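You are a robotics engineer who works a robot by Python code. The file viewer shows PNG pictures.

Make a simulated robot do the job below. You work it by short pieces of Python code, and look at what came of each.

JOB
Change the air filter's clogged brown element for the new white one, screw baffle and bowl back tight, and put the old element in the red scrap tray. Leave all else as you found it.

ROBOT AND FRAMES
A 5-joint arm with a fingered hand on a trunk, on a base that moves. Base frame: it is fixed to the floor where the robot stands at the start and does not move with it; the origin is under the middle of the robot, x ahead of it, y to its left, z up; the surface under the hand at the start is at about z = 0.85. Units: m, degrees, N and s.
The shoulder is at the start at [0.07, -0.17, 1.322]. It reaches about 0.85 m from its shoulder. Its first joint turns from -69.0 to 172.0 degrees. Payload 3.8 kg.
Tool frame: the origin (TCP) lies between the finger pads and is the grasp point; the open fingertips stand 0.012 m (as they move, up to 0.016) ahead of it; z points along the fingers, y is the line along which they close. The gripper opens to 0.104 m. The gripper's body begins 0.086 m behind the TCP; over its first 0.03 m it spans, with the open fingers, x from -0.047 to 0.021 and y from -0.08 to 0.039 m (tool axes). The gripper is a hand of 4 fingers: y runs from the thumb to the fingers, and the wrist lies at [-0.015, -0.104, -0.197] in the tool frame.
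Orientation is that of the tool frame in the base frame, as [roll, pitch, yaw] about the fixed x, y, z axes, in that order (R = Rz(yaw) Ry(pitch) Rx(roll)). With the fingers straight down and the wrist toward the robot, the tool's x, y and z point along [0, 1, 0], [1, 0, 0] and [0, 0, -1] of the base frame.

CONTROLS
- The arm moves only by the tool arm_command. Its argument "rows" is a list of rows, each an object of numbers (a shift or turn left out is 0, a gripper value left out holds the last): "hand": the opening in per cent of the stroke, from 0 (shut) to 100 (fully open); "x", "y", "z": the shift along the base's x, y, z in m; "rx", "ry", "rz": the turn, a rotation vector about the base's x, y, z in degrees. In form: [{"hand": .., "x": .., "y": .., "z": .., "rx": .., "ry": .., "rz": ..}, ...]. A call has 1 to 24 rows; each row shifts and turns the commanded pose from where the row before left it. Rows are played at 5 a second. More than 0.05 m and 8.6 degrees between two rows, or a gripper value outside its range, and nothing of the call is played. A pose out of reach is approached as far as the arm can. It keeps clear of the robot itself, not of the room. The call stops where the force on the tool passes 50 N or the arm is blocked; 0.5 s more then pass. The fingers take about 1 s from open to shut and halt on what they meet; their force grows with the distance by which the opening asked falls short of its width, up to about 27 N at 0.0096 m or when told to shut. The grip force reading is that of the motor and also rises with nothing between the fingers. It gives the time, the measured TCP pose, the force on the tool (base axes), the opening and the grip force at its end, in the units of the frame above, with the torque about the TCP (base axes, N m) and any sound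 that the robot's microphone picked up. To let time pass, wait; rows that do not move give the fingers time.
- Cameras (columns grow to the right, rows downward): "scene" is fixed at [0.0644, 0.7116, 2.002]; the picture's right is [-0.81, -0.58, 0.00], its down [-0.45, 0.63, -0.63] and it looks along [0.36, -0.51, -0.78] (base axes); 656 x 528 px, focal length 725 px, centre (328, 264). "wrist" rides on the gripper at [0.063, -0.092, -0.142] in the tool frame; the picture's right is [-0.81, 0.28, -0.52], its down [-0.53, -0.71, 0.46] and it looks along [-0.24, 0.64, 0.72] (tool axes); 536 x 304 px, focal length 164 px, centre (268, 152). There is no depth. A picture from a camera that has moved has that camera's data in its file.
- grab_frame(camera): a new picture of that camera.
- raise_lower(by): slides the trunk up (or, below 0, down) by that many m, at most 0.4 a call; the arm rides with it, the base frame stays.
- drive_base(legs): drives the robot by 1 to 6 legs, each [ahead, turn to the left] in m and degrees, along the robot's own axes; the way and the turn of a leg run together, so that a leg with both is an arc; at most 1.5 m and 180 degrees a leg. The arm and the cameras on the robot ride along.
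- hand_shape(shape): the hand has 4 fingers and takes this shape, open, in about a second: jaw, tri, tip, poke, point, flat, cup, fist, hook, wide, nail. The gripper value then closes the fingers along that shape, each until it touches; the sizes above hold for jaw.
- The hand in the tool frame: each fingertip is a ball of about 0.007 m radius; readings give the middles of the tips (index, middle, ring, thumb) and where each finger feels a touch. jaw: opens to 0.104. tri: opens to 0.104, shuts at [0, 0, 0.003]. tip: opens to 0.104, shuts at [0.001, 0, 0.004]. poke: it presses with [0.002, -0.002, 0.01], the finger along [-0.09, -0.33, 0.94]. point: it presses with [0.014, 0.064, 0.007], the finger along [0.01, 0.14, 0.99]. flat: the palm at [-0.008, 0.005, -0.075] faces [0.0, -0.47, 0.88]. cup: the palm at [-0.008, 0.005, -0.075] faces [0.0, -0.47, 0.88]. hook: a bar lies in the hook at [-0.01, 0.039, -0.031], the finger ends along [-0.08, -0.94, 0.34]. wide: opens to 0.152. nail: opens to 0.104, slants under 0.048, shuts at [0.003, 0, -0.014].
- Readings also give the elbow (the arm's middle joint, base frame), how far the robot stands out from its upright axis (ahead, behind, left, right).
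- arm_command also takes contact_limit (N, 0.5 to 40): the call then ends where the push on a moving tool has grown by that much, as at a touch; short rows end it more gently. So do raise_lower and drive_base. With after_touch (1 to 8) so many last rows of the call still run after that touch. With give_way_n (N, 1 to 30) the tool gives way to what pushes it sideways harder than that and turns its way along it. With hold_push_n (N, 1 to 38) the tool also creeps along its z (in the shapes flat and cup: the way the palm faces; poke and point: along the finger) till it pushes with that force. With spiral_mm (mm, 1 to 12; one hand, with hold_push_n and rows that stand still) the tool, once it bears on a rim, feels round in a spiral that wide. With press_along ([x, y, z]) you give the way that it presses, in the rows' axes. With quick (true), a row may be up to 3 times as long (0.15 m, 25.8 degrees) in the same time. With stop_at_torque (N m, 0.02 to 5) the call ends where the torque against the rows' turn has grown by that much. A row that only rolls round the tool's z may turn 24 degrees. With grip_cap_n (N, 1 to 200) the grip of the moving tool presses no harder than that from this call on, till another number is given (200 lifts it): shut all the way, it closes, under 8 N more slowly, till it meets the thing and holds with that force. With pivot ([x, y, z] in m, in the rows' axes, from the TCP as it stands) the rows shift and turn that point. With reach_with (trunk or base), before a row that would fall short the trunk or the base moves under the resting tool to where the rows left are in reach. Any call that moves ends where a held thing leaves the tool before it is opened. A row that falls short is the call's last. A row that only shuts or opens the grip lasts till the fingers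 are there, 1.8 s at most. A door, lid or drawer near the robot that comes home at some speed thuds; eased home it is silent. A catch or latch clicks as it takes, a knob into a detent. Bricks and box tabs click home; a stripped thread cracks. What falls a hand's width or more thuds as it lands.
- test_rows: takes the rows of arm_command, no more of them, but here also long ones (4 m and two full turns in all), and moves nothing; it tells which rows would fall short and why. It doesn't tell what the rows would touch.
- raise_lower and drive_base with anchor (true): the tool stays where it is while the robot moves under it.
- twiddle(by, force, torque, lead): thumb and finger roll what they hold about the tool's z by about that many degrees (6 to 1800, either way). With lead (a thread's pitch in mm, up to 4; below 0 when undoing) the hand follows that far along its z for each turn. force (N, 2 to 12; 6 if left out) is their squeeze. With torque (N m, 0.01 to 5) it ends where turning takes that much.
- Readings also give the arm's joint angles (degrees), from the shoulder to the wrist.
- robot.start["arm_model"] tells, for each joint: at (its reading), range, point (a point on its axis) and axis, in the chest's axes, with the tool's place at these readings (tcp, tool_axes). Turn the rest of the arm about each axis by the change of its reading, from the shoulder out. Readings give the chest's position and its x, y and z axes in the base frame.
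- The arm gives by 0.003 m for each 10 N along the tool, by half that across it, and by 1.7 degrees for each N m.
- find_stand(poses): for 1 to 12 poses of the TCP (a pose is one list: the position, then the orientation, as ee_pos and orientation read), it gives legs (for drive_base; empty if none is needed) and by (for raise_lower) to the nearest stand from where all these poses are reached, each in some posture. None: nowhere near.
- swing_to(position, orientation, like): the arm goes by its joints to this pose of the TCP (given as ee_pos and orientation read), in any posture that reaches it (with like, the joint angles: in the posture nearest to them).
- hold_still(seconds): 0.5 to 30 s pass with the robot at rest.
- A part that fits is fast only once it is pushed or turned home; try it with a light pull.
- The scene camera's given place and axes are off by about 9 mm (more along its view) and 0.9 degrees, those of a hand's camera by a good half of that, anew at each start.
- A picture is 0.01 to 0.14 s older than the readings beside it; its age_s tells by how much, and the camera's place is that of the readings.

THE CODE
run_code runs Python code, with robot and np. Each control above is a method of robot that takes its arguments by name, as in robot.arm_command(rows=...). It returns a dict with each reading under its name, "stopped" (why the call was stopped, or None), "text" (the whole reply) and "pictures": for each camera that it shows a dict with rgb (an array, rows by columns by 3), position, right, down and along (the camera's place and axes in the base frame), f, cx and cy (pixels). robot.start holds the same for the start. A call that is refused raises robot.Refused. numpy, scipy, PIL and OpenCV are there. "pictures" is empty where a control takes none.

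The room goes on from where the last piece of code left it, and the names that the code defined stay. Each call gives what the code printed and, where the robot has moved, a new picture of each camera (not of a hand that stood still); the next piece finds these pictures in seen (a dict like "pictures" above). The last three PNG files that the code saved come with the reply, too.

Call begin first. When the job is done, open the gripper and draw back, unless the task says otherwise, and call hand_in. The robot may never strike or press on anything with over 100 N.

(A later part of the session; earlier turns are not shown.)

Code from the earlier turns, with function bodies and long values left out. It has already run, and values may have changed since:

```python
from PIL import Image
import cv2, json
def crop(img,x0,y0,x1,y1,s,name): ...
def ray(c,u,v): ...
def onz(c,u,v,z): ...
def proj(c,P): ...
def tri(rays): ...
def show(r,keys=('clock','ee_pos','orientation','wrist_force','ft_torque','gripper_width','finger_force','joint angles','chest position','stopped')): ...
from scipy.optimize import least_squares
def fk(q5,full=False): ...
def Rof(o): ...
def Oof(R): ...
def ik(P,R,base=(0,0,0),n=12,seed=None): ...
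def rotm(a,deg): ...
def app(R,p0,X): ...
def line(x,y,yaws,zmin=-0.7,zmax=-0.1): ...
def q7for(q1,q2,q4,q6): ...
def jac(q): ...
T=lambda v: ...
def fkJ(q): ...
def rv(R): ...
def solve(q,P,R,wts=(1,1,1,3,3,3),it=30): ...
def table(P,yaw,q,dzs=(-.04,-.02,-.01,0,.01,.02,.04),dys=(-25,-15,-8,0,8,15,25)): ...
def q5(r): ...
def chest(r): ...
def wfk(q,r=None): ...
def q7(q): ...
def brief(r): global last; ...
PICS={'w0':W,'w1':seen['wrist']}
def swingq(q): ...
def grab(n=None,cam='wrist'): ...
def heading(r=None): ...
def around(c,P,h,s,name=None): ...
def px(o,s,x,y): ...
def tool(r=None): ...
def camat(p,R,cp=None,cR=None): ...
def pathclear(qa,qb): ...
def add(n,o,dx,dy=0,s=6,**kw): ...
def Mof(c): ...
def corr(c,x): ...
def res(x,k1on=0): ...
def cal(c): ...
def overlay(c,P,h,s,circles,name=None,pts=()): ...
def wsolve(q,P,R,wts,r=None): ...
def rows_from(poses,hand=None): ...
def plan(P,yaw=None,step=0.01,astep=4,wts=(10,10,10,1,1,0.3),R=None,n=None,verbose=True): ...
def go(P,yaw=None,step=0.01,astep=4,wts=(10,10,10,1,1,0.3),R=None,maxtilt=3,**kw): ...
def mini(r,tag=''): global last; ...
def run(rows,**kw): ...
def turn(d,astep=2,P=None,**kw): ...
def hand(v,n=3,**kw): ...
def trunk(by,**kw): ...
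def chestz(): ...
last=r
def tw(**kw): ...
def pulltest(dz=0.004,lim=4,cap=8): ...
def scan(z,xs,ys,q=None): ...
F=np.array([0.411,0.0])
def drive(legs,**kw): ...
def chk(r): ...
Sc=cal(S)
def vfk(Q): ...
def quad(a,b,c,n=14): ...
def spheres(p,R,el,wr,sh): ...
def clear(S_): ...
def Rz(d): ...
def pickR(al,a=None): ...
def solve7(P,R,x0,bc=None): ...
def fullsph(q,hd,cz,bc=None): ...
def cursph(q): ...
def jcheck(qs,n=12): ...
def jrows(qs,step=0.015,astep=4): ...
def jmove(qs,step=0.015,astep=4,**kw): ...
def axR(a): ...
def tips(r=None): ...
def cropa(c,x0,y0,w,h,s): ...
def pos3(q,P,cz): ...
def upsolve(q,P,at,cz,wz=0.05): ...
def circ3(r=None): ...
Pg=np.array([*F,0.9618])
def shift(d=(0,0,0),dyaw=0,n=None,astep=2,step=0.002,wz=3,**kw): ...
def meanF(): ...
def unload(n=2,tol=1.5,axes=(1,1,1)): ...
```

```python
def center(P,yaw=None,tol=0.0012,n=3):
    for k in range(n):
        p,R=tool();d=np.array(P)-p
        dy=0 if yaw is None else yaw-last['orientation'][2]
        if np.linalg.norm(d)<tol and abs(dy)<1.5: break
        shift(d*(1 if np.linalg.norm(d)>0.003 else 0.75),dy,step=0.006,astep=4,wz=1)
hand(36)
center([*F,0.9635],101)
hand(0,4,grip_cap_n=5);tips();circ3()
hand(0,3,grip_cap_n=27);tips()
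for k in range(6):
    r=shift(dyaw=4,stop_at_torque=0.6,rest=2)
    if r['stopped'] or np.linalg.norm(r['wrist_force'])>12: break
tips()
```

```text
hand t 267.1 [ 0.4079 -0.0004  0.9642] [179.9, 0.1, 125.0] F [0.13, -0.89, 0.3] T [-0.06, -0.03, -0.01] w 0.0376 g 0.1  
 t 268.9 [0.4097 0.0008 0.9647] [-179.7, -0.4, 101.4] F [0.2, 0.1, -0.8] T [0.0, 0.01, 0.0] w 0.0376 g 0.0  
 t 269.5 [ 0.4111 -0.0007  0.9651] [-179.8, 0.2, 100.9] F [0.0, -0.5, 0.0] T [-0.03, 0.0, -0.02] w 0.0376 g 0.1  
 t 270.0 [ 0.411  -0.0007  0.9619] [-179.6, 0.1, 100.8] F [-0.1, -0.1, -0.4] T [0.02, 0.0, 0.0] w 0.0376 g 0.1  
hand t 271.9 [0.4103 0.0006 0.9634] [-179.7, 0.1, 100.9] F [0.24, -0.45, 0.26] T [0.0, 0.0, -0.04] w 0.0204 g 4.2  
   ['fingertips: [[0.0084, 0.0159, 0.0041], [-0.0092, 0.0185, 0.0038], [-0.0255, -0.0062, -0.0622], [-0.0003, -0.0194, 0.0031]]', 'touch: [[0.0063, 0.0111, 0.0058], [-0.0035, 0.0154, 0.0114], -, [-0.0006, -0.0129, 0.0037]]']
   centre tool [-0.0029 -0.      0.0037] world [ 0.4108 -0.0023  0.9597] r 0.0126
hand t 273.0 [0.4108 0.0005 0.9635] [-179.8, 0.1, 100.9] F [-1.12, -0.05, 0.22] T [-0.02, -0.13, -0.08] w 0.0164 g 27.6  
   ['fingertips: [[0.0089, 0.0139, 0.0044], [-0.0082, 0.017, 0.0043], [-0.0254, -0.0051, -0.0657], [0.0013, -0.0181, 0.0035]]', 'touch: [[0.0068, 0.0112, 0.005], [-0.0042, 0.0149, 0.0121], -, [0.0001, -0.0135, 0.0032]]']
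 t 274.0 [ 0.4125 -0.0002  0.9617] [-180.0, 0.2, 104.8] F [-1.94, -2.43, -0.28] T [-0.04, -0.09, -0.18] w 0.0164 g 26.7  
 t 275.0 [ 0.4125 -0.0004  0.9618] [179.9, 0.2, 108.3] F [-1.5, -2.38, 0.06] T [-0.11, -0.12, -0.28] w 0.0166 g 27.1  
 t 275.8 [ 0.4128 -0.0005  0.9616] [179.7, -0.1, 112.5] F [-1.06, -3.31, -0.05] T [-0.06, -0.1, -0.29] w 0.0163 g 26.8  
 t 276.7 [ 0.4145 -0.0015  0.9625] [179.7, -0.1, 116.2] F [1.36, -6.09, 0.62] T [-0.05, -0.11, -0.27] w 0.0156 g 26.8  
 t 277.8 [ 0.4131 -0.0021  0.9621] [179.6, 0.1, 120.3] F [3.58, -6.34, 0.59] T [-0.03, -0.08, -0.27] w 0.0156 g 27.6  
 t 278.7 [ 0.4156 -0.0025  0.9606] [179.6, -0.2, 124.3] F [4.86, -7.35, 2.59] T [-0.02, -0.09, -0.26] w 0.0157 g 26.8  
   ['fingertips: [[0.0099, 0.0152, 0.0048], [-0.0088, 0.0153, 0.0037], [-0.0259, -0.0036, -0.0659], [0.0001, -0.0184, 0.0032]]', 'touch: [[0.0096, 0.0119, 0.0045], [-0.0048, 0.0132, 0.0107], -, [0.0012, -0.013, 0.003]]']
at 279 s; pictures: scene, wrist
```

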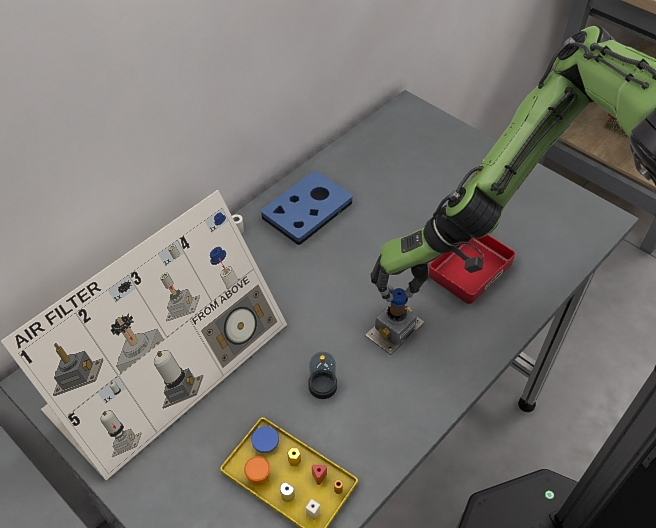

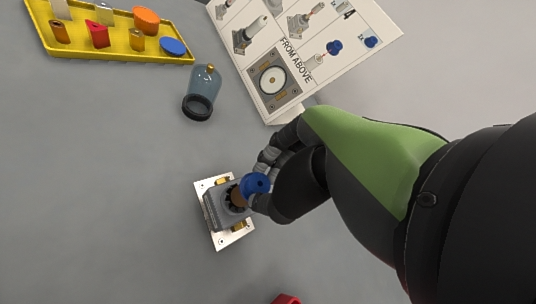

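```python
hand(60)
center([*F,0.9645],111)
def avg(n=8,cam='wrist',name=None):
    cs_=[robot.grab_frame(camera=cam)['pictures'][cam] for _ in range(n)]
    c=dict(cs_[-1]);c['rgb']=np.mean([np.asarray(x['rgb'],float) for x in cs_],0)
    if name:PICS[name]=c
    return c
def enh(c,P,h,s,ch=2):
    u,v=proj(cal(c),P);x0=int(round(u))-h;y0=int(round(v))-h
    a=np.asarray(c['rgb'],np.float32)[y0:y0+2*h,x0:x0+2*h]
    m=(a[...,2]>a[...,0]*1.5);lo_,hi_=np.percentile(a[...,ch][m],[1,99])
    b=cv2.resize(a[...,ch],None,fx=s,fy=s,interpolation=cv2.INTER_CUBIC)
    return np.clip((b-lo_)/(hi_-lo_)*255,0,255).astype(np.uint8)
c=avg(8,name='f1');s_=avg(8,'scene','sf1')
Image.fromarray(np.hstack([enh(c,[*F,0.956],22,16),enh(s_,[*F,0.956],16,22)])).save('a.png')
```

```text
hand t 281.4 [ 0.4157 -0.002   0.9608] [179.7, 0.1, 123.8] F [-0.06, -0.84, 0.32] T [0.0, -0.04, 0.02] w 0.0627 g 0.1  
 t 282.5 [0.4049 0.0033 0.966 ] [179.9, -0.8, 112.4] F [0.3, 0.3, 0.2] T [-0.02, 0.02, -0.03] w 0.0627 g 0.0  
 t 283.4 [ 0.413  -0.0006  0.9639] [179.7, 0.2, 111.0] F [-0.5, -1.0, -0.8] T [-0.01, 0.01, -0.02] w 0.0627 g 0.1  
 t 283.8 [ 0.4113 -0.0004  0.9649] [179.8, 0.2, 111.0] F [0.5, 0.6, -0.5] T [0.02, 0.01, -0.05] w 0.0627 g 0.0
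at 284 s; pictures: scene, wrist, a.png
```

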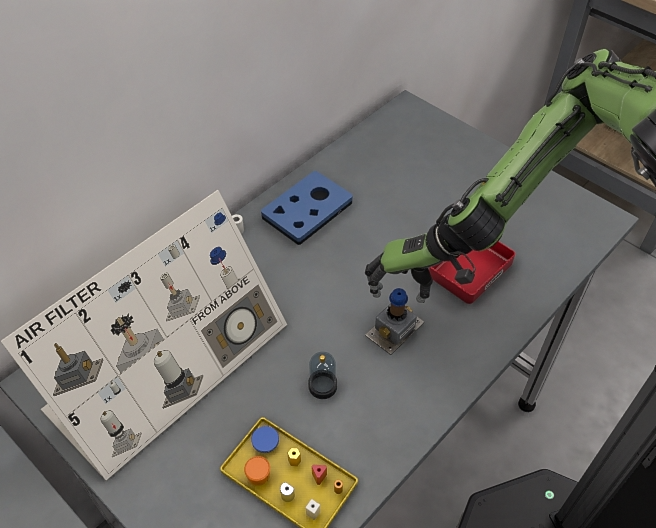

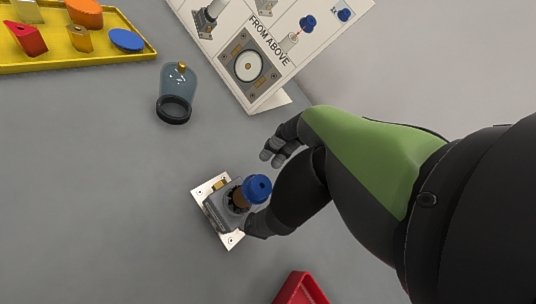

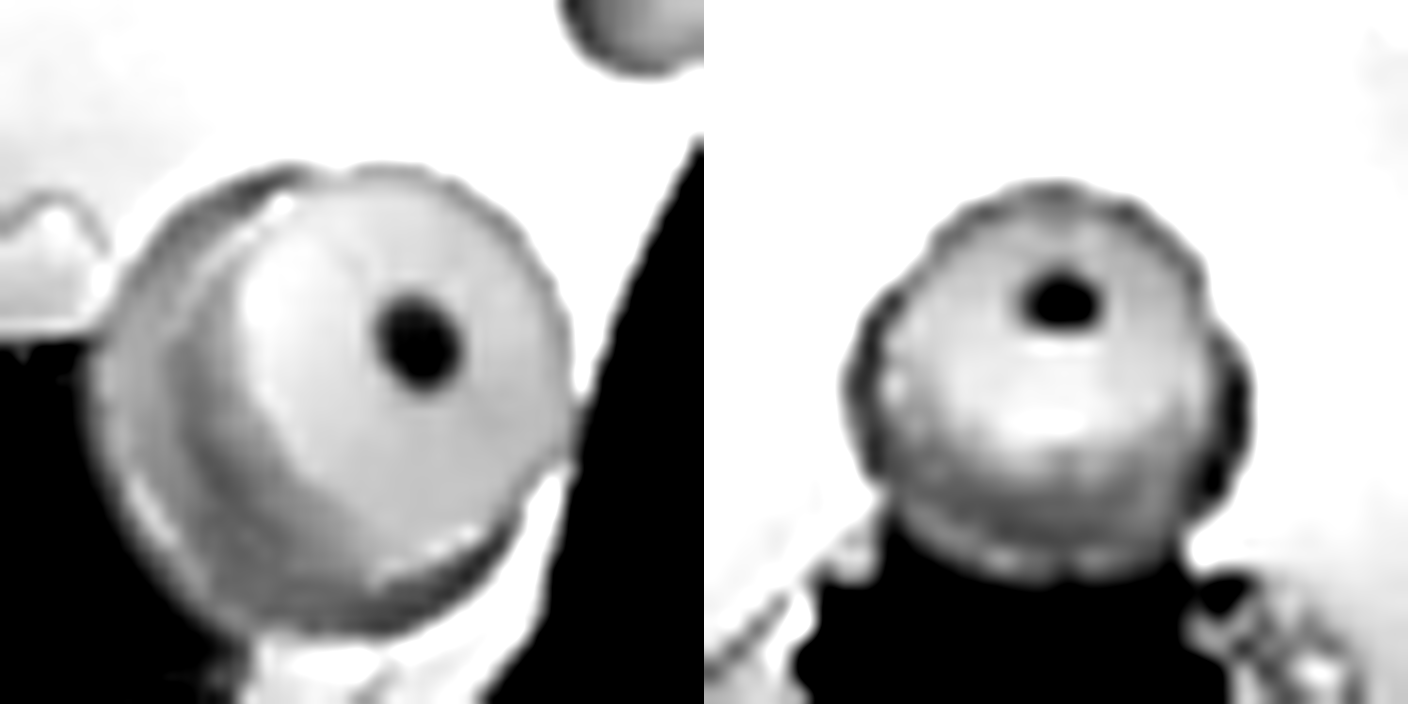

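```python
LOG=[]
_mini=mini
def mini(r,tag=''):
    _mini(r,tag);LOG.append({k:r[k] for k in ('ee_pos','orientation','joint angles','chest position','chest axes','wrist_force')})
chk(trunk(1.485-chestz()))
r=robot.hand_shape(shape='tip');mini(r)
hand(42)
chk(trunk(0.9635-last['ee_pos'][2],contact_limit=3))
center([*F,0.9635],111)
c=avg(3,name='f2');s_=avg(3,'scene','sf2')
r=tw(by=-360,force=12)
c=avg(3,name='f3');s_=avg(3,'scene','sf3')
cs2=[(*F,0.963,0.0125),(*F,0.948,0.0165)]
Image.fromarray(np.vstack([np.hstack([overlay(PICS[n],[*F,0.95],25,11,cs2) for n in ns]) for ns in (('f2','f3'),('sf2','sf3'))])).save('a.png')
```

```text
trunk t 284.8 [0.4118 0.0006 0.9925] [179.8, 0.1, 111.0] F [-1.9, 0.4, -0.1] T [0.0, -0.04, -0.03] w 0.0627 g 0.1  
 t 285.7 [0.4118 0.0008 0.9936] [179.8, 0.2, 111.0] F [-0.8, 0.4, 0.0] T [0.02, 0.01, 0.01] w 0.0971 g 0.1  
hand t 287.6 [0.4119 0.0008 0.9935] [179.8, 0.2, 111.0] F [0.18, -0.09, -0.07] T [0.01, -0.01, 0.01] w 0.0424 g 0.1  
trunk t 290.0 [ 0.4111 -0.0004  0.9644] [179.8, 0.2, 111.0] F [-0.4, -0.2, -0.3] T [0.03, 0.04, 0.01] w 0.0425 g 0.1  
tw t 299.5 [ 0.4106 -0.0003  0.9641] [179.8, 0.2, 110.9] F [0.23, -0.21, 0.01] T [-0.05, -0.05, -0.01] w 0.0241 g 0.0 it turns too hard, or the strokes slip, at about 0.23 N m 
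    ['fingertips: [[0.0087, 0.0184, 0.0036], [-0.0092, -0.0029, -0.0504], [-0.0247, -0.0065, -0.0587], [-0.0087, -0.0198, 0.0031]]', 'fingers rolled: -88.0', 'strokes: 3', 'stopped: it turns too hard, or the strokes slip, at about 0.23 N m']
at 300 s; pictures: scene, wrist, a.png
```

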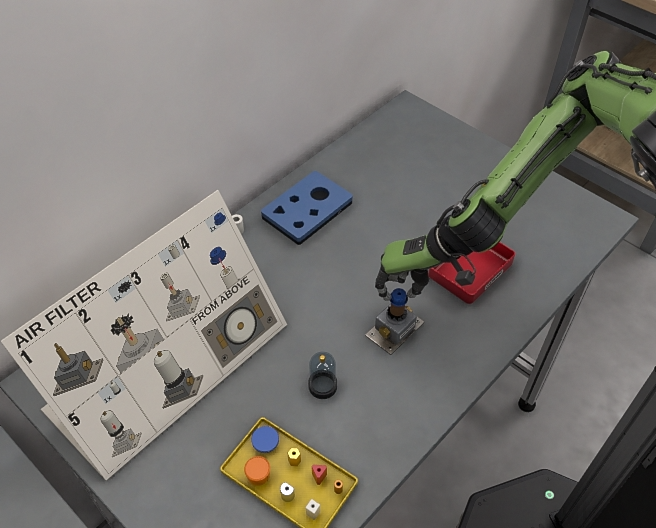

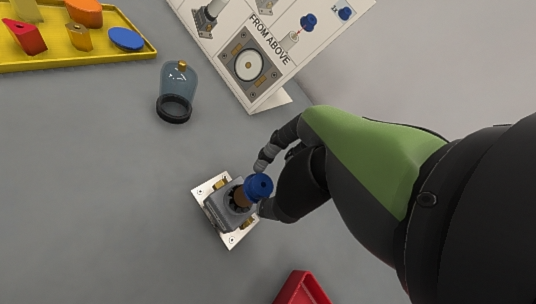

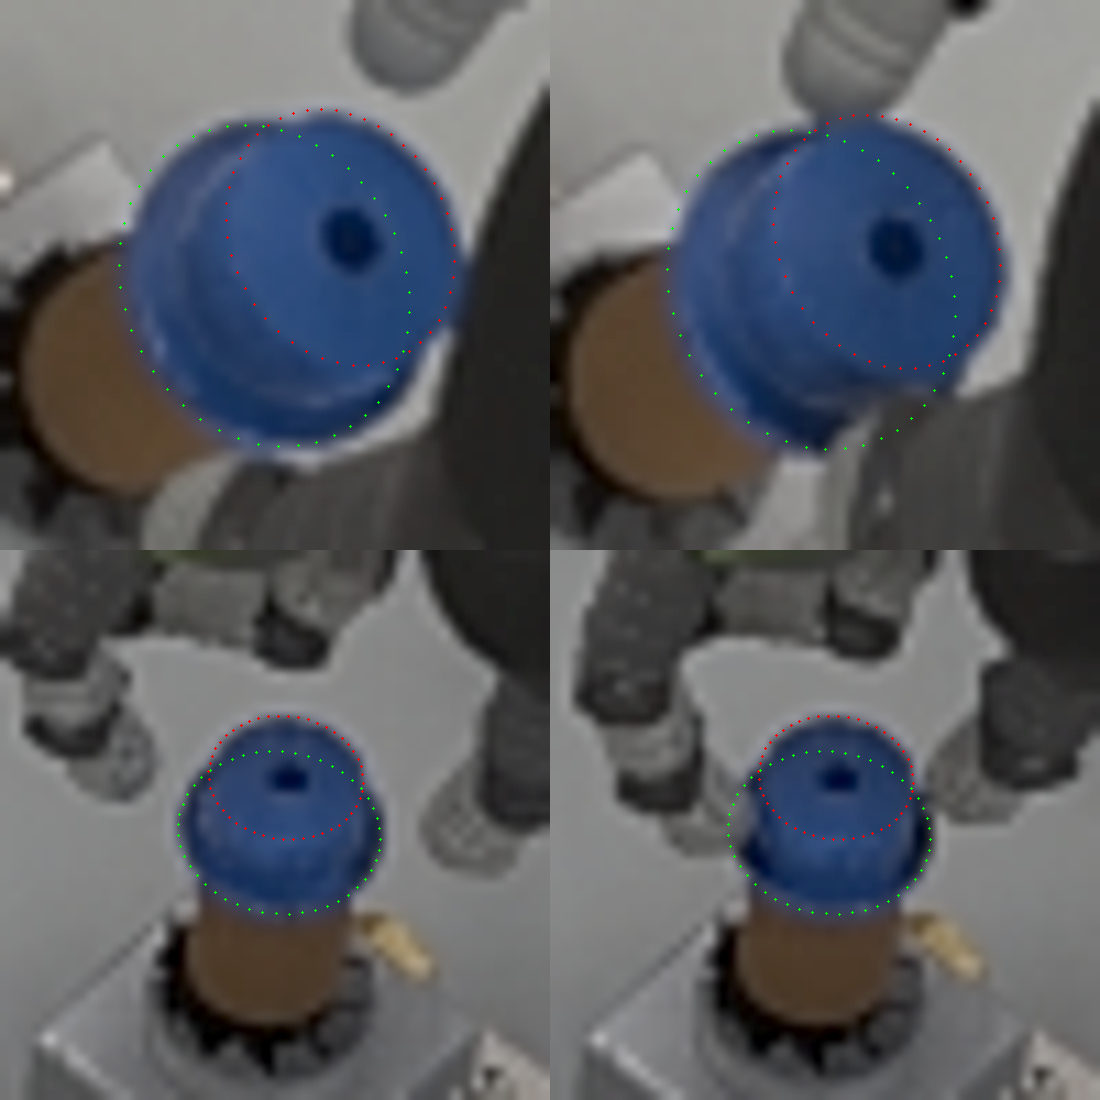

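```python
def stroke_rows(dyaw,astep=2,dz=0):
    q=q5(last);pm,Rm=wfk(q);yw=Oof(Rm)[2]
    q,e=wsolve(q,pm,Rof([180,0,yw]),(10,10,10,1,1,3));poses=[wfk(q)];n=int(round(abs(dyaw)/astep))
    for k in range(1,n+1):
        q,e=wsolve(q,pm+[0,0,dz*k/n],Rof([180,0,yw+dyaw*k/n]),(10,10,10,1,1,3));poses.append(wfk(q))
    return rows_from(poses)
def absgo(P,yaw,wz=1):
    q,e=wsolve(q5(last),P,Rof([180,0,yaw]),(10,10,10,1,1,wz));p,R=wfk(q)
    r=robot.swing_to(position=p.tolist(),orientation=Oof(R).tolist(),like=q7(q));mini(r,'abs');return r
hand(45)
chk(trunk(1.485-chestz()))
r=robot.hand_shape(shape='tri');mini(r)
hand(38)
absgo([*F,0.990],103)
chk(trunk(0.9625-last['ee_pos'][2],contact_limit=3))
rows=stroke_rows(20)
hand(0,4,grip_cap_n=6);tips();circ3()
hand(0,3,grip_cap_n=200);tips()
for k in range(6):
    mini(robot.arm_command(rows=[{'z':-0.0012},{},{}]),'down')
    if last['mean force'][2]>16:break
tips()
```

```text
hand t 300.7 [ 0.4107 -0.0002  0.964 ] [179.8, 0.2, 110.9] F [0.02, -0.14, 0.07] T [0.01, -0.01, 0.01] w 0.0456 g 0.1  
trunk t 301.8 [ 0.412  -0.0007  0.9913] [179.8, 0.2, 110.9] F [-0.1, 0.3, -0.3] T [-0.01, 0.02, 0.01] w 0.0456 g 0.0  
 t 302.7 [ 0.4106 -0.0013  0.9919] [179.8, 0.2, 110.9] F [-0.1, 0.2, 0.3] T [0.04, 0.02, 0.01] w 0.1014 g 0.0  
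hand t 304.7 [ 0.4108 -0.0013  0.9919] [179.8, 0.2, 110.9] F [0.2, 0.05, -0.02] T [0.0, 0.01, -0.03] w 0.0389 g 0.0  
abs t 305.6 [0.4109 0.0001 0.9907] [-180.0, 0.0, 103.0] F [-0.2, 0.1, 0.5] T [0.0, -0.01, 0.01] w 0.0394 g 0.1  
trunk t 307.9 [0.4109 0.0003 0.961 ] [-180.0, 0.0, 103.1] F [0.3, 0.5, 0.0] T [-0.03, -0.02, 0.03] w 0.0394 g 0.0  
hand t 309.6 [ 0.4113 -0.0003  0.9618] [-180.0, 0.0, 103.1] F [0.64, -0.17, 0.28] T [0.01, -0.05, -0.01] w 0.0201 g 4.1  
   ['fingertips: [[0.0094, 0.0158, 0.0044], [-0.0089, 0.0174, 0.0041], [-0.0254, -0.0068, -0.0611], [-0.0001, -0.0182, 0.0026]]', 'touch: [[0.0072, 0.0105, 0.0038], [-0.0044, 0.0153, 0.0117], -, [-0.0005, -0.0131, 0.0029]]']
   centre tool [-0.0012  0.0004  0.0037] world [ 0.412  -0.0013  0.9581] r 0.0117
hand t 310.7 [ 0.4115 -0.0002  0.9616] [-180.0, 0.0, 103.0] F [-1.15, 0.29, -0.1] T [0.01, -0.08, -0.07] w 0.0186 g 23.7  
   ['fingertips: [[0.009, 0.0142, 0.0027], [-0.0087, 0.0173, 0.0039], [-0.0244, -0.0037, -0.0654], [0.001, -0.0177, 0.0033]]', 'touch: [[0.0071, 0.0109, 0.0038], [-0.0036, 0.0142, 0.0108], -, [0.0003, -0.012, 0.0032]]']
down t 311.4 [ 0.4132 -0.0016  0.9622] [-180.0, 0.2, 102.7] F [-1.32, -2.33, 0.85] T [-0.07, -0.13, -0.14] w 0.0168 g 27.4  
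down t 312.1 [ 0.4134 -0.0013  0.962 ] [-180.0, 0.2, 102.7] F [-1.5, -3.31, 3.18] T [-0.06, -0.14, -0.13] w 0.0164 g 26.8  
down t 312.8 [ 0.4134 -0.0013  0.962 ] [-180.0, 0.1, 102.8] F [-1.46, -3.28, 5.6] T [-0.05, -0.15, -0.14] w 0.0166 g 27.3  
down t 313.5 [0.4135 0.0008 0.9611] [179.9, 0.1, 102.8] F [-2.03, -4.26, 7.98] T [-0.04, -0.2, -0.16] w 0.0166 g 27.0  
down t 314.2 [0.4136 0.0009 0.961 ] [179.9, 0.1, 102.7] F [-1.78, -5.29, 10.46] T [-0.06, -0.17, -0.16] w 0.0167 g 27.0  
down t 314.9 [0.4136 0.001  0.9609] [179.8, 0.1, 102.7] F [-1.62, -6.39, 13.73] T [-0.02, -0.2, -0.16] w 0.0167 g 27.3  
   ['fingertips: [[0.0088, 0.0134, 0.0028], [-0.0073, 0.0171, 0.0033], [-0.0249, -0.0035, -0.066], [0.001, -0.0177, 0.0033]]', 'touch: [[0.0067, 0.011, 0.0054], [-0.0029, 0.0141, 0.0107], -, [0.0003, -0.0144, 0.0027]]']
at 315 s; pictures: scene, wrist
```

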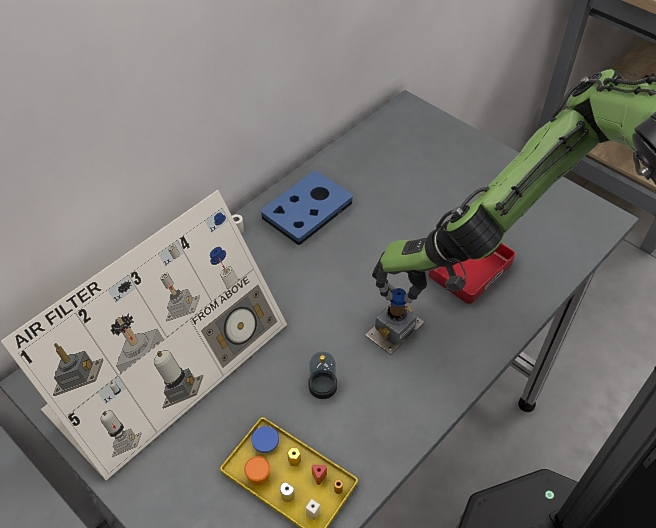

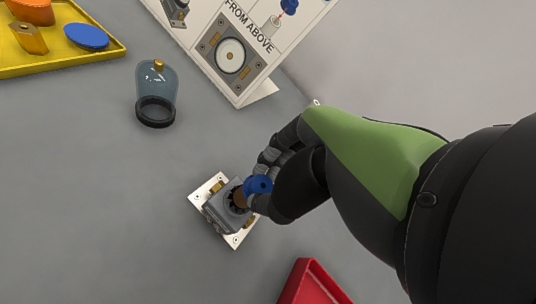

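```python
for k in range(0,len(rows),2):
    r=robot.arm_command(rows=rows[k:k+2]+[{},{}]);mini(r,'turn');tips()
    if r['stopped'] or np.linalg.norm(r['wrist_force'])>30: break
```

```text
turn t 315.8 [0.4126 0.0003 0.9608] [179.7, 0.2, 106.8] F [-0.39, -6.01, 13.31] T [-0.01, -0.24, -0.2] w 0.0186 g 27.0  
   ['fingertips: [[0.0086, 0.0137, 0.0031], [-0.0079, 0.0166, 0.0043], [-0.0249, -0.0035, -0.066], [0.0013, -0.0187, 0.0039]]', 'touch: [[0.0068, 0.0124, 0.0059], [-0.0039, 0.0144, 0.0109], -, [0.0014, -0.0137, 0.0025]]']
turn t 317.1 [0.4125 0.0006 0.9607] [179.4, 0.2, 110.6] F [0.97, -7.43, 15.89] T [0.02, -0.14, -0.12] w 0.0185 g 27.0  
   ['fingertips: [[0.0081, 0.0144, 0.0025], [-0.0081, 0.0162, 0.0039], [-0.0249, -0.0035, -0.066], [0.0034, -0.0175, 0.0028]]', 'touch: [[0.0075, 0.0109, 0.0061], [-0.0044, 0.0146, 0.0107], -, [0.0022, -0.0144, 0.003]]']
turn t 317.9 [0.4128 0.0005 0.9605] [179.3, 0.1, 114.6] F [2.48, -7.71, 16.97] T [0.01, -0.21, -0.22] w 0.0185 g 26.9  
   ['fingertips: [[0.0081, 0.0144, 0.0025], [-0.0104, 0.0163, 0.0032], [-0.0249, -0.0035, -0.066], [0.0047, -0.018, 0.003]]', 'touch: [[0.0081, 0.0112, 0.0061], [-0.0057, 0.0131, 0.0114], -, [0.0033, -0.0145, 0.0019]]']
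turn t 318.8 [ 0.4138 -0.0005  0.9599] [179.3, 0.3, 118.4] F [3.76, -8.14, 18.5] T [0.01, -0.13, -0.3] w 0.0185 g 26.7  
   ['fingertips: [[0.0081, 0.0144, 0.0025], [-0.0097, 0.0145, 0.0031], [-0.0249, -0.0035, -0.066], [0.0058, -0.018, 0.0039]]', 'touch: [[0.008, 0.0107, 0.006], [-0.0065, 0.0133, 0.0104], -, [0.0034, -0.0138, 0.004]]']
turn t 319.7 [ 0.4149 -0.0007  0.9612] [179.1, 0.0, 122.4] F [5.13, -9.02, 20.66] T [0.04, -0.11, -0.32] w 0.0185 g 26.9  
   ['fingertips: [[0.0081, 0.0144, 0.0025], [-0.0096, 0.015, 0.0026], [-0.0249, -0.0035, -0.066], [0.0063, -0.0181, 0.0026]]', 'touch: [[0.0084, 0.0121, 0.0065], [-0.0058, 0.0117, 0.0113], -, [0.0051, -0.015, 0.0035]]']
at 320 s; pictures: scene, wrist
```

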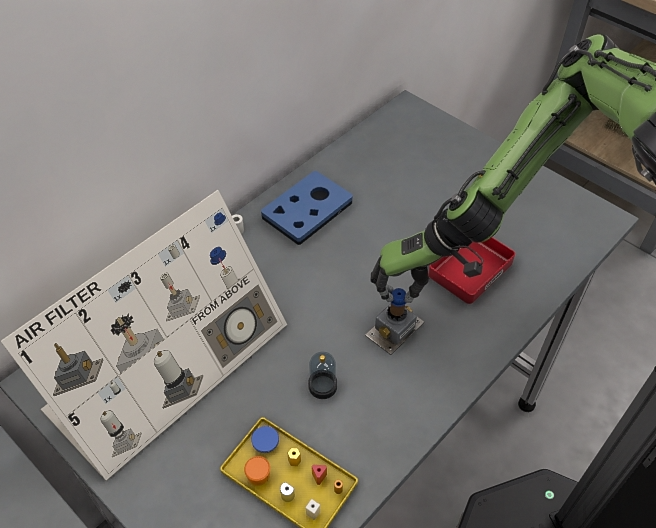

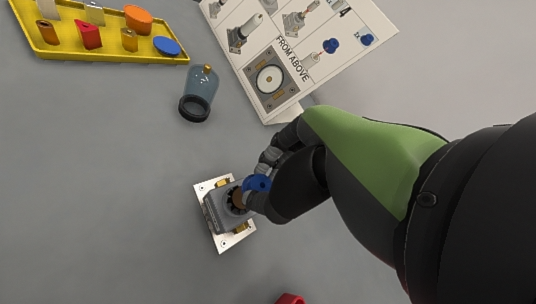

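```python
rows=stroke_rows(12)
for k in range(0,len(rows),2):
    r=robot.arm_command(rows=rows[k:k+2]+[{},{}]);mini(r,'turn');tips()
    if r['stopped'] or np.linalg.norm(r['wrist_force'])>35 or abs(r['ft_torque'][2])<0.15: break
```

```text
turn t 320.6 [ 0.4153 -0.0008  0.9612] [179.1, 0.1, 126.4] F [6.69, -8.83, 20.64] T [0.03, -0.16, -0.34] w 0.0184 g 26.4  
   ['fingertips: [[0.0081, 0.0144, 0.0025], [-0.0096, 0.015, 0.0026], [-0.0249, -0.0035, -0.066], [0.009, -0.0181, 0.0032]]', 'touch: [[0.0082, 0.0115, 0.0061], [-0.0061, 0.0109, 0.0121], -, [0.0061, -0.0143, 0.0031]]']
turn t 321.5 [ 0.4154 -0.0004  0.96  ] [179.0, 0.2, 130.4] F [6.49, -8.99, 21.81] T [0.02, -0.11, -0.32] w 0.0184 g 27.0  
   ['fingertips: [[0.0081, 0.0144, 0.0025], [-0.0113, 0.0142, 0.003], [-0.0249, -0.0035, -0.066], [0.0092, -0.0176, 0.0017]]', 'touch: [[0.0077, 0.0125, 0.0053], [-0.0059, 0.0109, 0.0095], -, [0.0071, -0.0147, 0.0028]]']
turn t 322.4 [ 0.4154 -0.0001  0.9601] [179.1, 0.1, 134.4] F [7.82, -7.89, 20.55] T [0.02, -0.15, -0.27] w 0.0184 g 26.9  
   ['fingertips: [[0.0081, 0.0144, 0.0025], [-0.0113, 0.0142, 0.003], [-0.0249, -0.0035, -0.066], [0.0092, -0.0176, 0.0017]]', 'touch: [[0.0072, 0.0118, 0.0045], [-0.0057, 0.0109, 0.0101], -, [0.0075, -0.0145, 0.0032]]']
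at 322 s; pictures: scene, wrist
```

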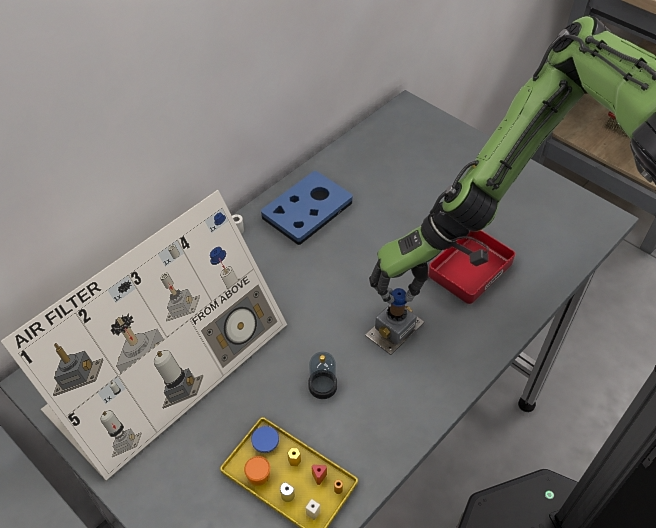

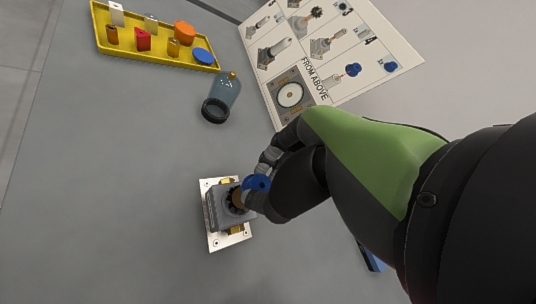

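```python
rows=stroke_rows(8)
for k in range(0,len(rows),2):
    r=robot.arm_command(rows=rows[k:k+2]+[{},{}]);mini(r,'turn');tips()
    if r['stopped'] or np.linalg.norm(r['wrist_force'])>35: break
mini(robot.arm_command(rows=[{'z':0.002}]*4+[{},{}]),'up');tips()
```

```text
turn t 323.3 [0.4153 0.0001 0.96  ] [178.8, 0.1, 138.4] F [7.08, -8.02, 19.65] T [0.05, -0.05, -0.3] w 0.0184 g 26.3  
   ['fingertips: [[0.0081, 0.0144, 0.0025], [-0.0113, 0.0142, 0.003], [-0.0249, -0.0035, -0.066], [0.0092, -0.0176, 0.0017]]', 'touch: [[0.0069, 0.0121, 0.0042], [-0.0066, 0.0109, 0.0088], -, [0.0067, -0.0151, 0.0029]]']
turn t 324.2 [0.4151 0.0002 0.9609] [178.8, 0.4, 140.2] F [7.81, -7.19, 20.06] T [0.04, -0.1, -0.27] w 0.0184 g 27.5  
   ['fingertips: [[0.0081, 0.0144, 0.0025], [-0.0113, 0.0142, 0.003], [-0.0249, -0.0035, -0.066], [0.0092, -0.0176, 0.0017]]', 'touch: [[0.0074, 0.0125, 0.0051], [-0.0063, 0.0108, 0.0115], -, [0.0071, -0.0148, 0.0032]]']
up t 324.9 [0.4149 0.0001 0.9611] [179.0, 0.4, 140.1] F [6.5, -4.8, 12.3] T [0.04, -0.1, -0.27] w 0.0184 g 27.0  ["out of reach, approached as far as the arm can: row 3 (row 3: the arm can't take that pose from this posture; short by 0.004 m and 0.0 degrees)"]
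   ['fingertips: [[0.0081, 0.0144, 0.0025], [-0.0113, 0.0142, 0.003], [-0.0249, -0.0035, -0.066], [0.0092, -0.0176, 0.0017]]', 'touch: [[0.0068, 0.0118, 0.0051], [-0.0066, 0.0122, 0.0108], -, [0.0063, -0.0132, 0.0024]]']
at 325 s; pictures: scene, wrist
```

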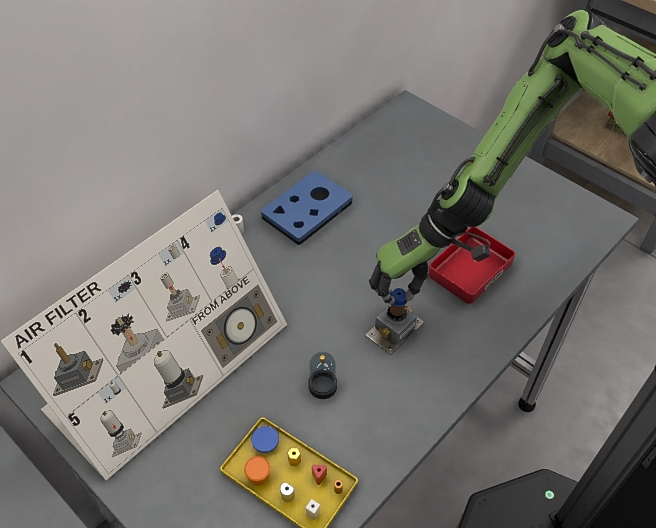

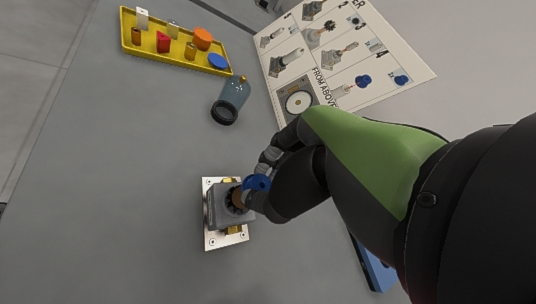

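```python
trunk(0.004)
hand(40)
chk(trunk(1.485-chestz()))
absgo([*F,0.990],100)
chk(trunk(0.9625-last['ee_pos'][2],contact_limit=3))
rows=stroke_rows(30)
hand(0,4,grip_cap_n=6);tips();circ3()
hand(0,3,grip_cap_n=200);tips()
for k in range(0,len(rows),2):
    r=robot.arm_command(rows=rows[k:k+2]+[{},{}]);mini(r,'turn');print('      ',r['fingertips'])
    if r['stopped'] or np.linalg.norm(r['wrist_force'])>30: break
```

```text
trunk t 325.5 [ 0.4146 -0.      0.9621] [179.1, 0.4, 140.6] F [4.2, -2.3, -1.0] T [-0.01, -0.19, -0.22] w 0.0169 g 27.4  
hand t 327.9 [ 0.4146 -0.0005  0.962 ] [179.0, 0.5, 140.2] F [0.02, -0.53, 0.24] T [-0.01, 0.0, -0.04] w 0.0423 g 0.0  
trunk t 328.9 [ 0.4137 -0.001   0.9876] [179.0, 0.5, 140.2] F [0.4, 0.4, 0.2] T [0.03, 0.01, 0.01] w 0.0421 g 0.0  
abs t 330.5 [ 0.4104 -0.0003  0.9905] [-179.6, 0.2, 100.0] F [-0.8, 0.1, 0.1] T [0.05, 0.02, -0.01] w 0.0422 g 0.0  
trunk t 332.9 [0.4104 0.     0.9616] [-179.5, 0.2, 100.1] F [0.0, 0.4, 0.6] T [0.01, 0.01, 0.0] w 0.0422 g 0.0  
hand t 335.0 [0.4103 0.0005 0.9611] [-179.5, 0.2, 100.1] F [0.1, 0.13, 0.36] T [0.03, -0.03, 0.03] w 0.0235 g 4.6  
   ['fingertips: [[0.0086, 0.0173, 0.0021], [-0.0088, 0.0198, 0.0039], [-0.0253, -0.0065, -0.0617], [-0.0005, -0.0176, 0.002]]', 'touch: [[0.0051, 0.0116, 0.003], [-0.0039, 0.0159, 0.011], -, [0.0007, -0.0115, 0.0015]]']
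   centre tool [-0.0025  0.0016  0.0027] world [ 0.4123 -0.0017  0.9584] r 0.0123
hand t 336.1 [ 0.4118 -0.0004  0.9631] [-179.6, 0.3, 100.1] F [-1.08, 0.36, -0.04] T [-0.04, -0.13, -0.06] w 0.0173 g 19.9  
   ['fingertips: [[0.0088, 0.0153, 0.0044], [-0.0077, 0.0171, 0.0042], [-0.0251, -0.0037, -0.0654], [0.0002, -0.017, 0.0029]]', 'touch: [[0.0062, 0.0122, 0.0052], [-0.0045, 0.0163, 0.0124], -, [0.0009, -0.0125, 0.0036]]']
turn t 337.2 [ 0.4117 -0.0007  0.9631] [-179.9, 0.3, 104.0] F [-2.9, -1.38, 0.13] T [-0.04, -0.1, -0.04] w 0.0168 g 27.2  
       [[0.0088, 0.0153, 0.0044], [-0.0104, 0.0181, 0.0037], [-0.0251, -0.0038, -0.0663], [0.0008, -0.017, 0.0026]]
turn t 338.1 [ 0.4116 -0.0006  0.9632] [179.9, 0.4, 107.7] F [-2.78, -2.56, 0.37] T [-0.05, -0.15, -0.07] w 0.017 g 27.0  
       [[0.0079, 0.0157, 0.004], [-0.0114, 0.0166, 0.0038], [-0.0251, -0.0038, -0.0663], [0.0024, -0.0173, 0.0023]]
turn t 339.0 [ 0.4118 -0.0023  0.9619] [179.8, 0.3, 111.4] F [-1.72, -3.25, -0.1] T [-0.07, -0.14, -0.23] w 0.017 g 27.0  
       [[0.0079, 0.0157, 0.004], [-0.0114, 0.0166, 0.0038], [-0.0251, -0.0038, -0.0663], [0.0031, -0.0171, 0.003]]
turn t 339.9 [ 0.4119 -0.002   0.9617] [179.5, 0.4, 115.6] F [-2.57, -5.11, 1.6] T [-0.08, -0.15, -0.25] w 0.017 g 27.5  
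       [[0.0079, 0.0157, 0.004], [-0.0114, 0.0166, 0.0038], [-0.0251, -0.0038, -0.0663], [0.0016, -0.0171, 0.0026]]
turn t 340.8 [0.4112 0.0012 0.9611] [179.6, 0.2, 119.6] F [-2.98, -3.8, 1.95] T [-0.03, -0.15, -0.22] w 0.0157 g 26.7  
       [[0.0091, 0.0141, 0.004], [-0.0114, 0.0166, 0.0038], [-0.0251, -0.0038, -0.0663], [-0.0032, -0.0172, 0.0034]]
turn t 341.9 [0.4111 0.0014 0.9622] [179.3, -0.1, 123.7] F [-4.55, -3.33, 1.34] T [0.03, -0.14, -0.19] w 0.0156 g 26.8  
       [[0.0085, 0.0141, 0.0027], [-0.0113, 0.0168, 0.0043], [-0.0251, -0.0038, -0.0663], [-0.0054, -0.017, 0.002]]
turn t 342.9 [0.4117 0.0015 0.9634] [179.3, 0.2, 127.6] F [-2.19, -4.47, 2.67] T [-0.01, -0.12, -0.17] w 0.0163 g 27.4  
       [[0.0085, 0.0141, 0.0027], [-0.0117, 0.0156, 0.0041], [-0.0251, -0.0038, -0.0663], [-0.0035, -0.0169, 0.0032]]
turn t 343.6 [0.412  0.0011 0.9632] [179.2, 0.4, 129.8] F [-0.29, -5.8, 4.64] T [0.07, -0.18, -0.2] w 0.0169 g 27.3  
       [[0.009, 0.0138, 0.0034], [-0.0117, 0.0156, 0.0041], [-0.0251, -0.0038, -0.0663], [-0.0023, -0.0168, 0.0026]]
at 344 s; pictures: scene, wrist
```

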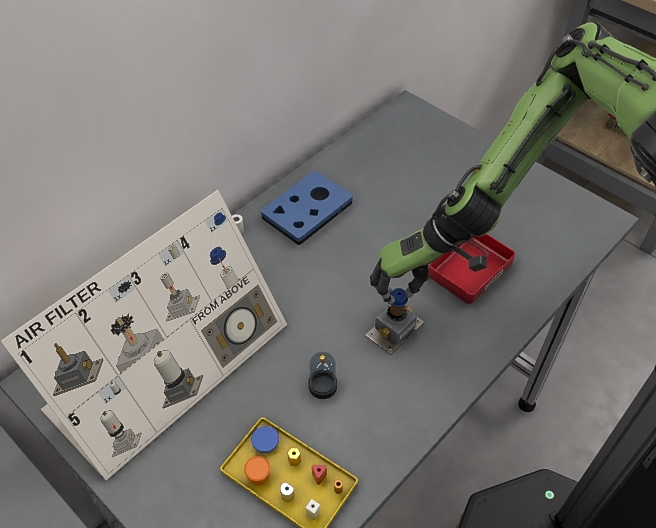

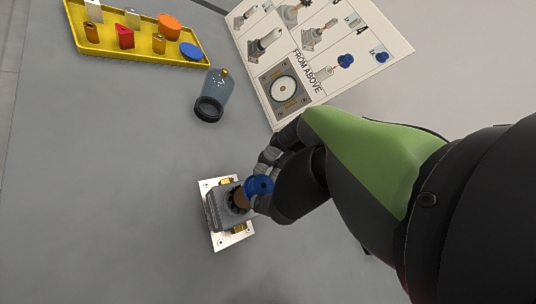

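```python
hand(40)
chk(trunk(1.485-chestz()))
r=robot.hand_shape(shape='tip');mini(r)
hand(42)
absgo([*F,0.990],111)
chk(trunk(0.9635-last['ee_pos'][2],contact_limit=3))
r=tw(by=-360,force=12)
c=avg(3,name='f4');s_=avg(3,'scene','sf4')
Image.fromarray(np.vstack([np.hstack([overlay(PICS[n],[*F,0.95],25,11,cs2) for n in ns]) for ns in (('f3','f4'),('sf3','sf4'))])).save('a.png')
```

```text
hand t 345.6 [0.4119 0.0013 0.9615] [179.2, 0.4, 129.8] F [-0.9, -1.74, 1.01] T [0.01, 0.02, 0.02] w 0.0419 g 0.0  
trunk t 346.7 [0.4121 0.0013 0.9899] [179.5, 0.4, 129.7] F [-0.1, 0.8, -0.3] T [-0.03, -0.01, -0.04] w 0.0419 g 0.0  
 t 347.6 [0.4117 0.0016 0.9904] [179.4, 0.4, 129.7] F [-0.1, -0.4, 0.1] T [-0.02, -0.05, -0.03] w 0.0968 g 0.1  
hand t 349.7 [0.4118 0.0016 0.9904] [179.5, 0.4, 129.7] F [0.08, -0.01, -0.05] T [0.0, 0.02, 0.01] w 0.0441 g 0.0  
abs t 350.7 [0.4119 0.0009 0.9911] [179.8, -0.3, 110.9] F [-0.8, 0.2, -0.2] T [-0.02, -0.02, 0.0] w 0.0441 g 0.0  
trunk t 352.9 [0.4105 0.0004 0.9636] [179.8, -0.2, 111.2] F [0.1, -0.3, 0.1] T [0.01, 0.02, -0.03] w 0.0441 g 0.1  
tw t 368.5 [ 0.4103 -0.0001  0.9633] [179.8, -0.2, 111.0] F [0.98, 0.96, 0.21] T [0.0, 0.0, -0.03] w 0.0268 g 0.1 it turns too hard, or the strokes slip, at about 0.17 N m 
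    ['fingertips: [[0.0074, 0.0197, 0.0048], [-0.0096, -0.0029, -0.0523], [-0.0253, -0.0053, -0.0584], [-0.0066, -0.0203, 0.0028]]', 'fingers rolled: -160.0', 'strokes: 6', 'stopped: it turns too hard, or the strokes slip, at about 0.17 N m']
at 368 s; pictures: scene, wrist, a.png
```

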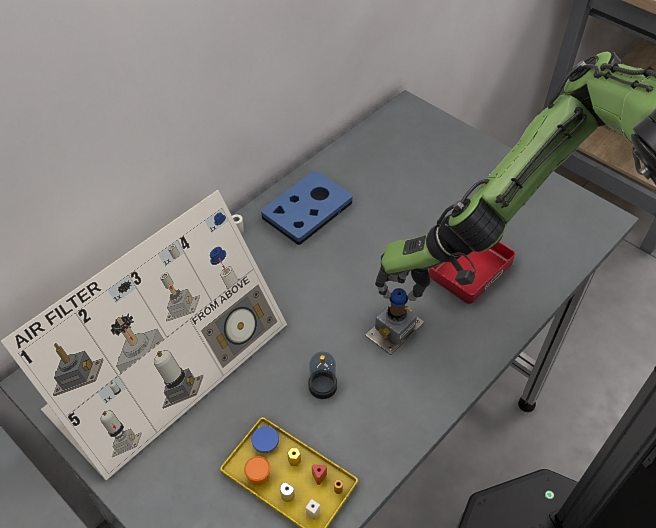

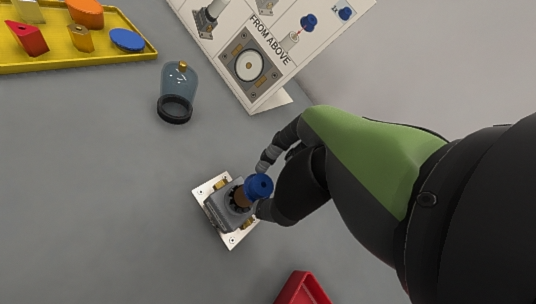

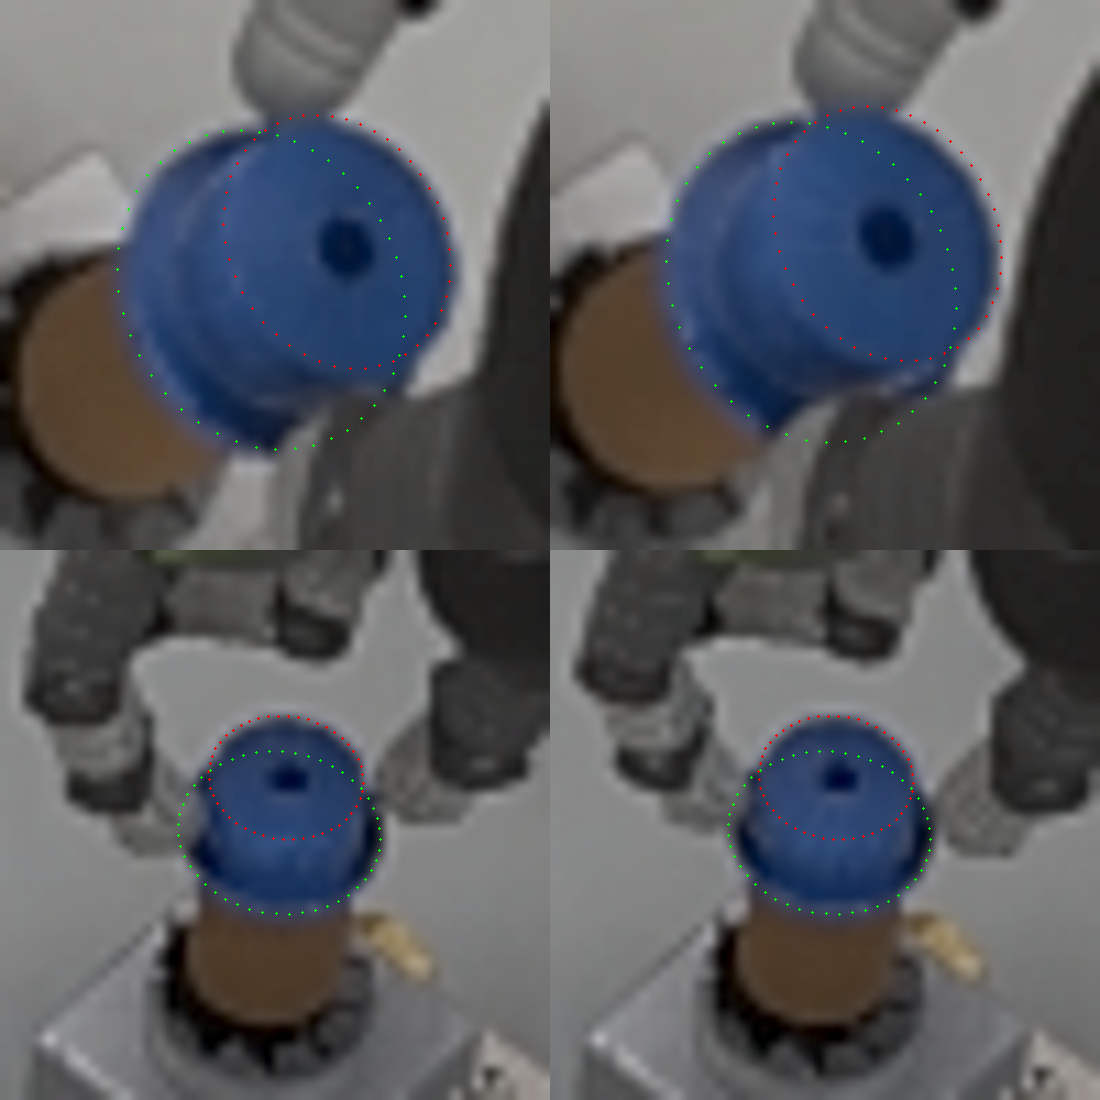

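```python
def holec(c,P=None):
    u,v=proj(cal(c),[*F,0.963] if P is None else P)
    a=np.asarray(c['rgb'],float)[...,2];x0,y0=int(u)-4,int(v)-4
    b=a[y0:y0+9,x0:x0+9];yy,xx=np.mgrid[y0:y0+9,x0:x0+9]+0.5
    m=np.hypot(xx-u,yy-v)<4.2
    def f(x):
        g=x[2]+x[6]*(xx-u)+x[7]*(yy-v)-x[3]*np.exp(-(((xx-x[0])/x[4])**2+((yy-x[1])/x[5])**2)**1.3)
        return (g-b)[m]
    s=least_squares(f,[u,v,b.max(),b.max()-b.min(),1.7,1.4,0,0]);return s.x[:2]
for n in ('se1','se2','sf1','sf2','sf3','sf4'): print(n,holec(PICS[n]))
print('px per mm of rise',proj(Sc,[*F,0.964])-proj(Sc,[*F,0.963]))
```

```text
se1 [399.2398 293.8294]
se2 [399.2995 293.7872]
sf1 [399.2673 293.7964]
sf2 [399.2946 293.794 ]
sf3 [399.296  293.8245]
sf4 [399.3072 293.7573]
px per mm of rise [ 0.0408 -0.3352]
at 368 s; pictures: none, as the robot has not moved
```

```python
hand(40);absgo([*F,0.9615],111)
hand(0,4,grip_cap_n=8);tips()
for k in range(8):
    r=robot.arm_command(rows=[{'z':0.0012},{},{},{}]);mini(r,'pull');print('      ',r['fingertips'][0],r['fingertips'][3])
    if r['stopped'] or r['gripper_width']<0.012: break
hand(40)
```

```text
hand t 374.0 [0.4105 0.0001 0.9632] [179.8, -0.2, 111.0] F [-0.04, -0.02, -0.03] T [0.02, 0.02, -0.01] w 0.0378 g 0.0  
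abs t 374.5 [ 0.4105 -0.0006  0.9607] [179.8, -0.1, 111.1] F [-0.8, 0.3, 0.8] T [-0.04, 0.0, 0.0] w 0.0378 g 0.1  
hand t 376.9 [ 0.4109 -0.0004  0.9609] [179.9, -0.3, 110.9] F [0.37, -0.35, 0.43] T [-0.01, -0.04, -0.05] w 0.02 g 7.9  
   ['fingertips: [[0.0007, 0.017, 0.0044], [-0.0075, -0.0016, -0.0577], [-0.024, -0.0039, -0.0661], [0.0005, -0.0193, 0.0027]]', 'touch: [[0.0012, 0.014, 0.0065], -, -, [-0.0008, -0.0129, 0.0032]]']
pull t 377.7 [ 0.4108 -0.0003  0.9611] [179.9, -0.3, 110.9] F [1.14, -1.44, -1.6] T [-0.01, -0.04, -0.02] w 0.0198 g 8.0  
       [0.0007, 0.017, 0.0044] [0.0005, -0.0193, 0.0027]
pull t 378.6 [0.4111 0.0012 0.962 ] [180.0, -0.3, 110.9] F [1.26, -1.16, -2.9] T [0.0, -0.04, -0.06] w 0.0197 g 8.3  
       [0.0007, 0.017, 0.0044] [0.0005, -0.0193, 0.0027]
pull t 379.5 [ 0.4131 -0.0005  0.9622] [180.0, -0.3, 110.9] F [0.96, -0.51, -6.3] T [-0.02, -0.03, -0.03] w 0.0196 g 7.7  
       [0.0007, 0.017, 0.0044] [0.0001, -0.0179, 0.0032]
pull t 380.4 [0.4114 0.0007 0.9639] [179.9, -0.2, 111.0] F [1.32, 0.25, -6.98] T [0.02, 0.02, -0.03] w 0.0191 g 7.6  
       [-0.0002, 0.0187, 0.0055] [0.0009, -0.0175, 0.0031]
pull t 381.3 [ 0.4116 -0.0011  0.9656] [179.8, -0.2, 111.0] F [0.77, 0.28, -7.42] T [0.02, 0.01, -0.06] w 0.0191 g 8.2  
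       [-0.0002, 0.0187, 0.0055] [0.0009, -0.0175, 0.0031]
pull t 382.2 [0.4108 0.0003 0.9661] [179.8, -0.2, 111.0] F [0.94, -0.28, -7.03] T [0.0, -0.02, -0.04] w 0.0191 g 7.9  
       [-0.0002, 0.0187, 0.0055] [0.0009, -0.0175, 0.0031]
pull t 383.1 [ 0.4118 -0.0008  0.9683] [179.8, -0.2, 111.0] F [1.91, 0.28, -4.5] T [-0.04, 0.05, -0.02] w 0.0189 g 8.0  
       [-0.0002, 0.0187, 0.0055] [0.0009, -0.0175, 0.0031]
pull t 384.4 [0.41   0.001  0.9731] [179.7, -0.3, 111.2] F [2.98, 0.09, 2.24] T [0.04, -0.07, -0.04] w 0.0149 g 8.1  
       [0.0006, 0.012, 0.0042] [0.0003, -0.0119, 0.0011]
hand t 386.8 [0.4102 0.0008 0.973 ] [179.7, -0.2, 111.0] F [0.35, -0.02, 0.47] T [0.02, 0.01, 0.03] w 0.0405 g 0.0
at 387 s; pictures: scene, wrist
```

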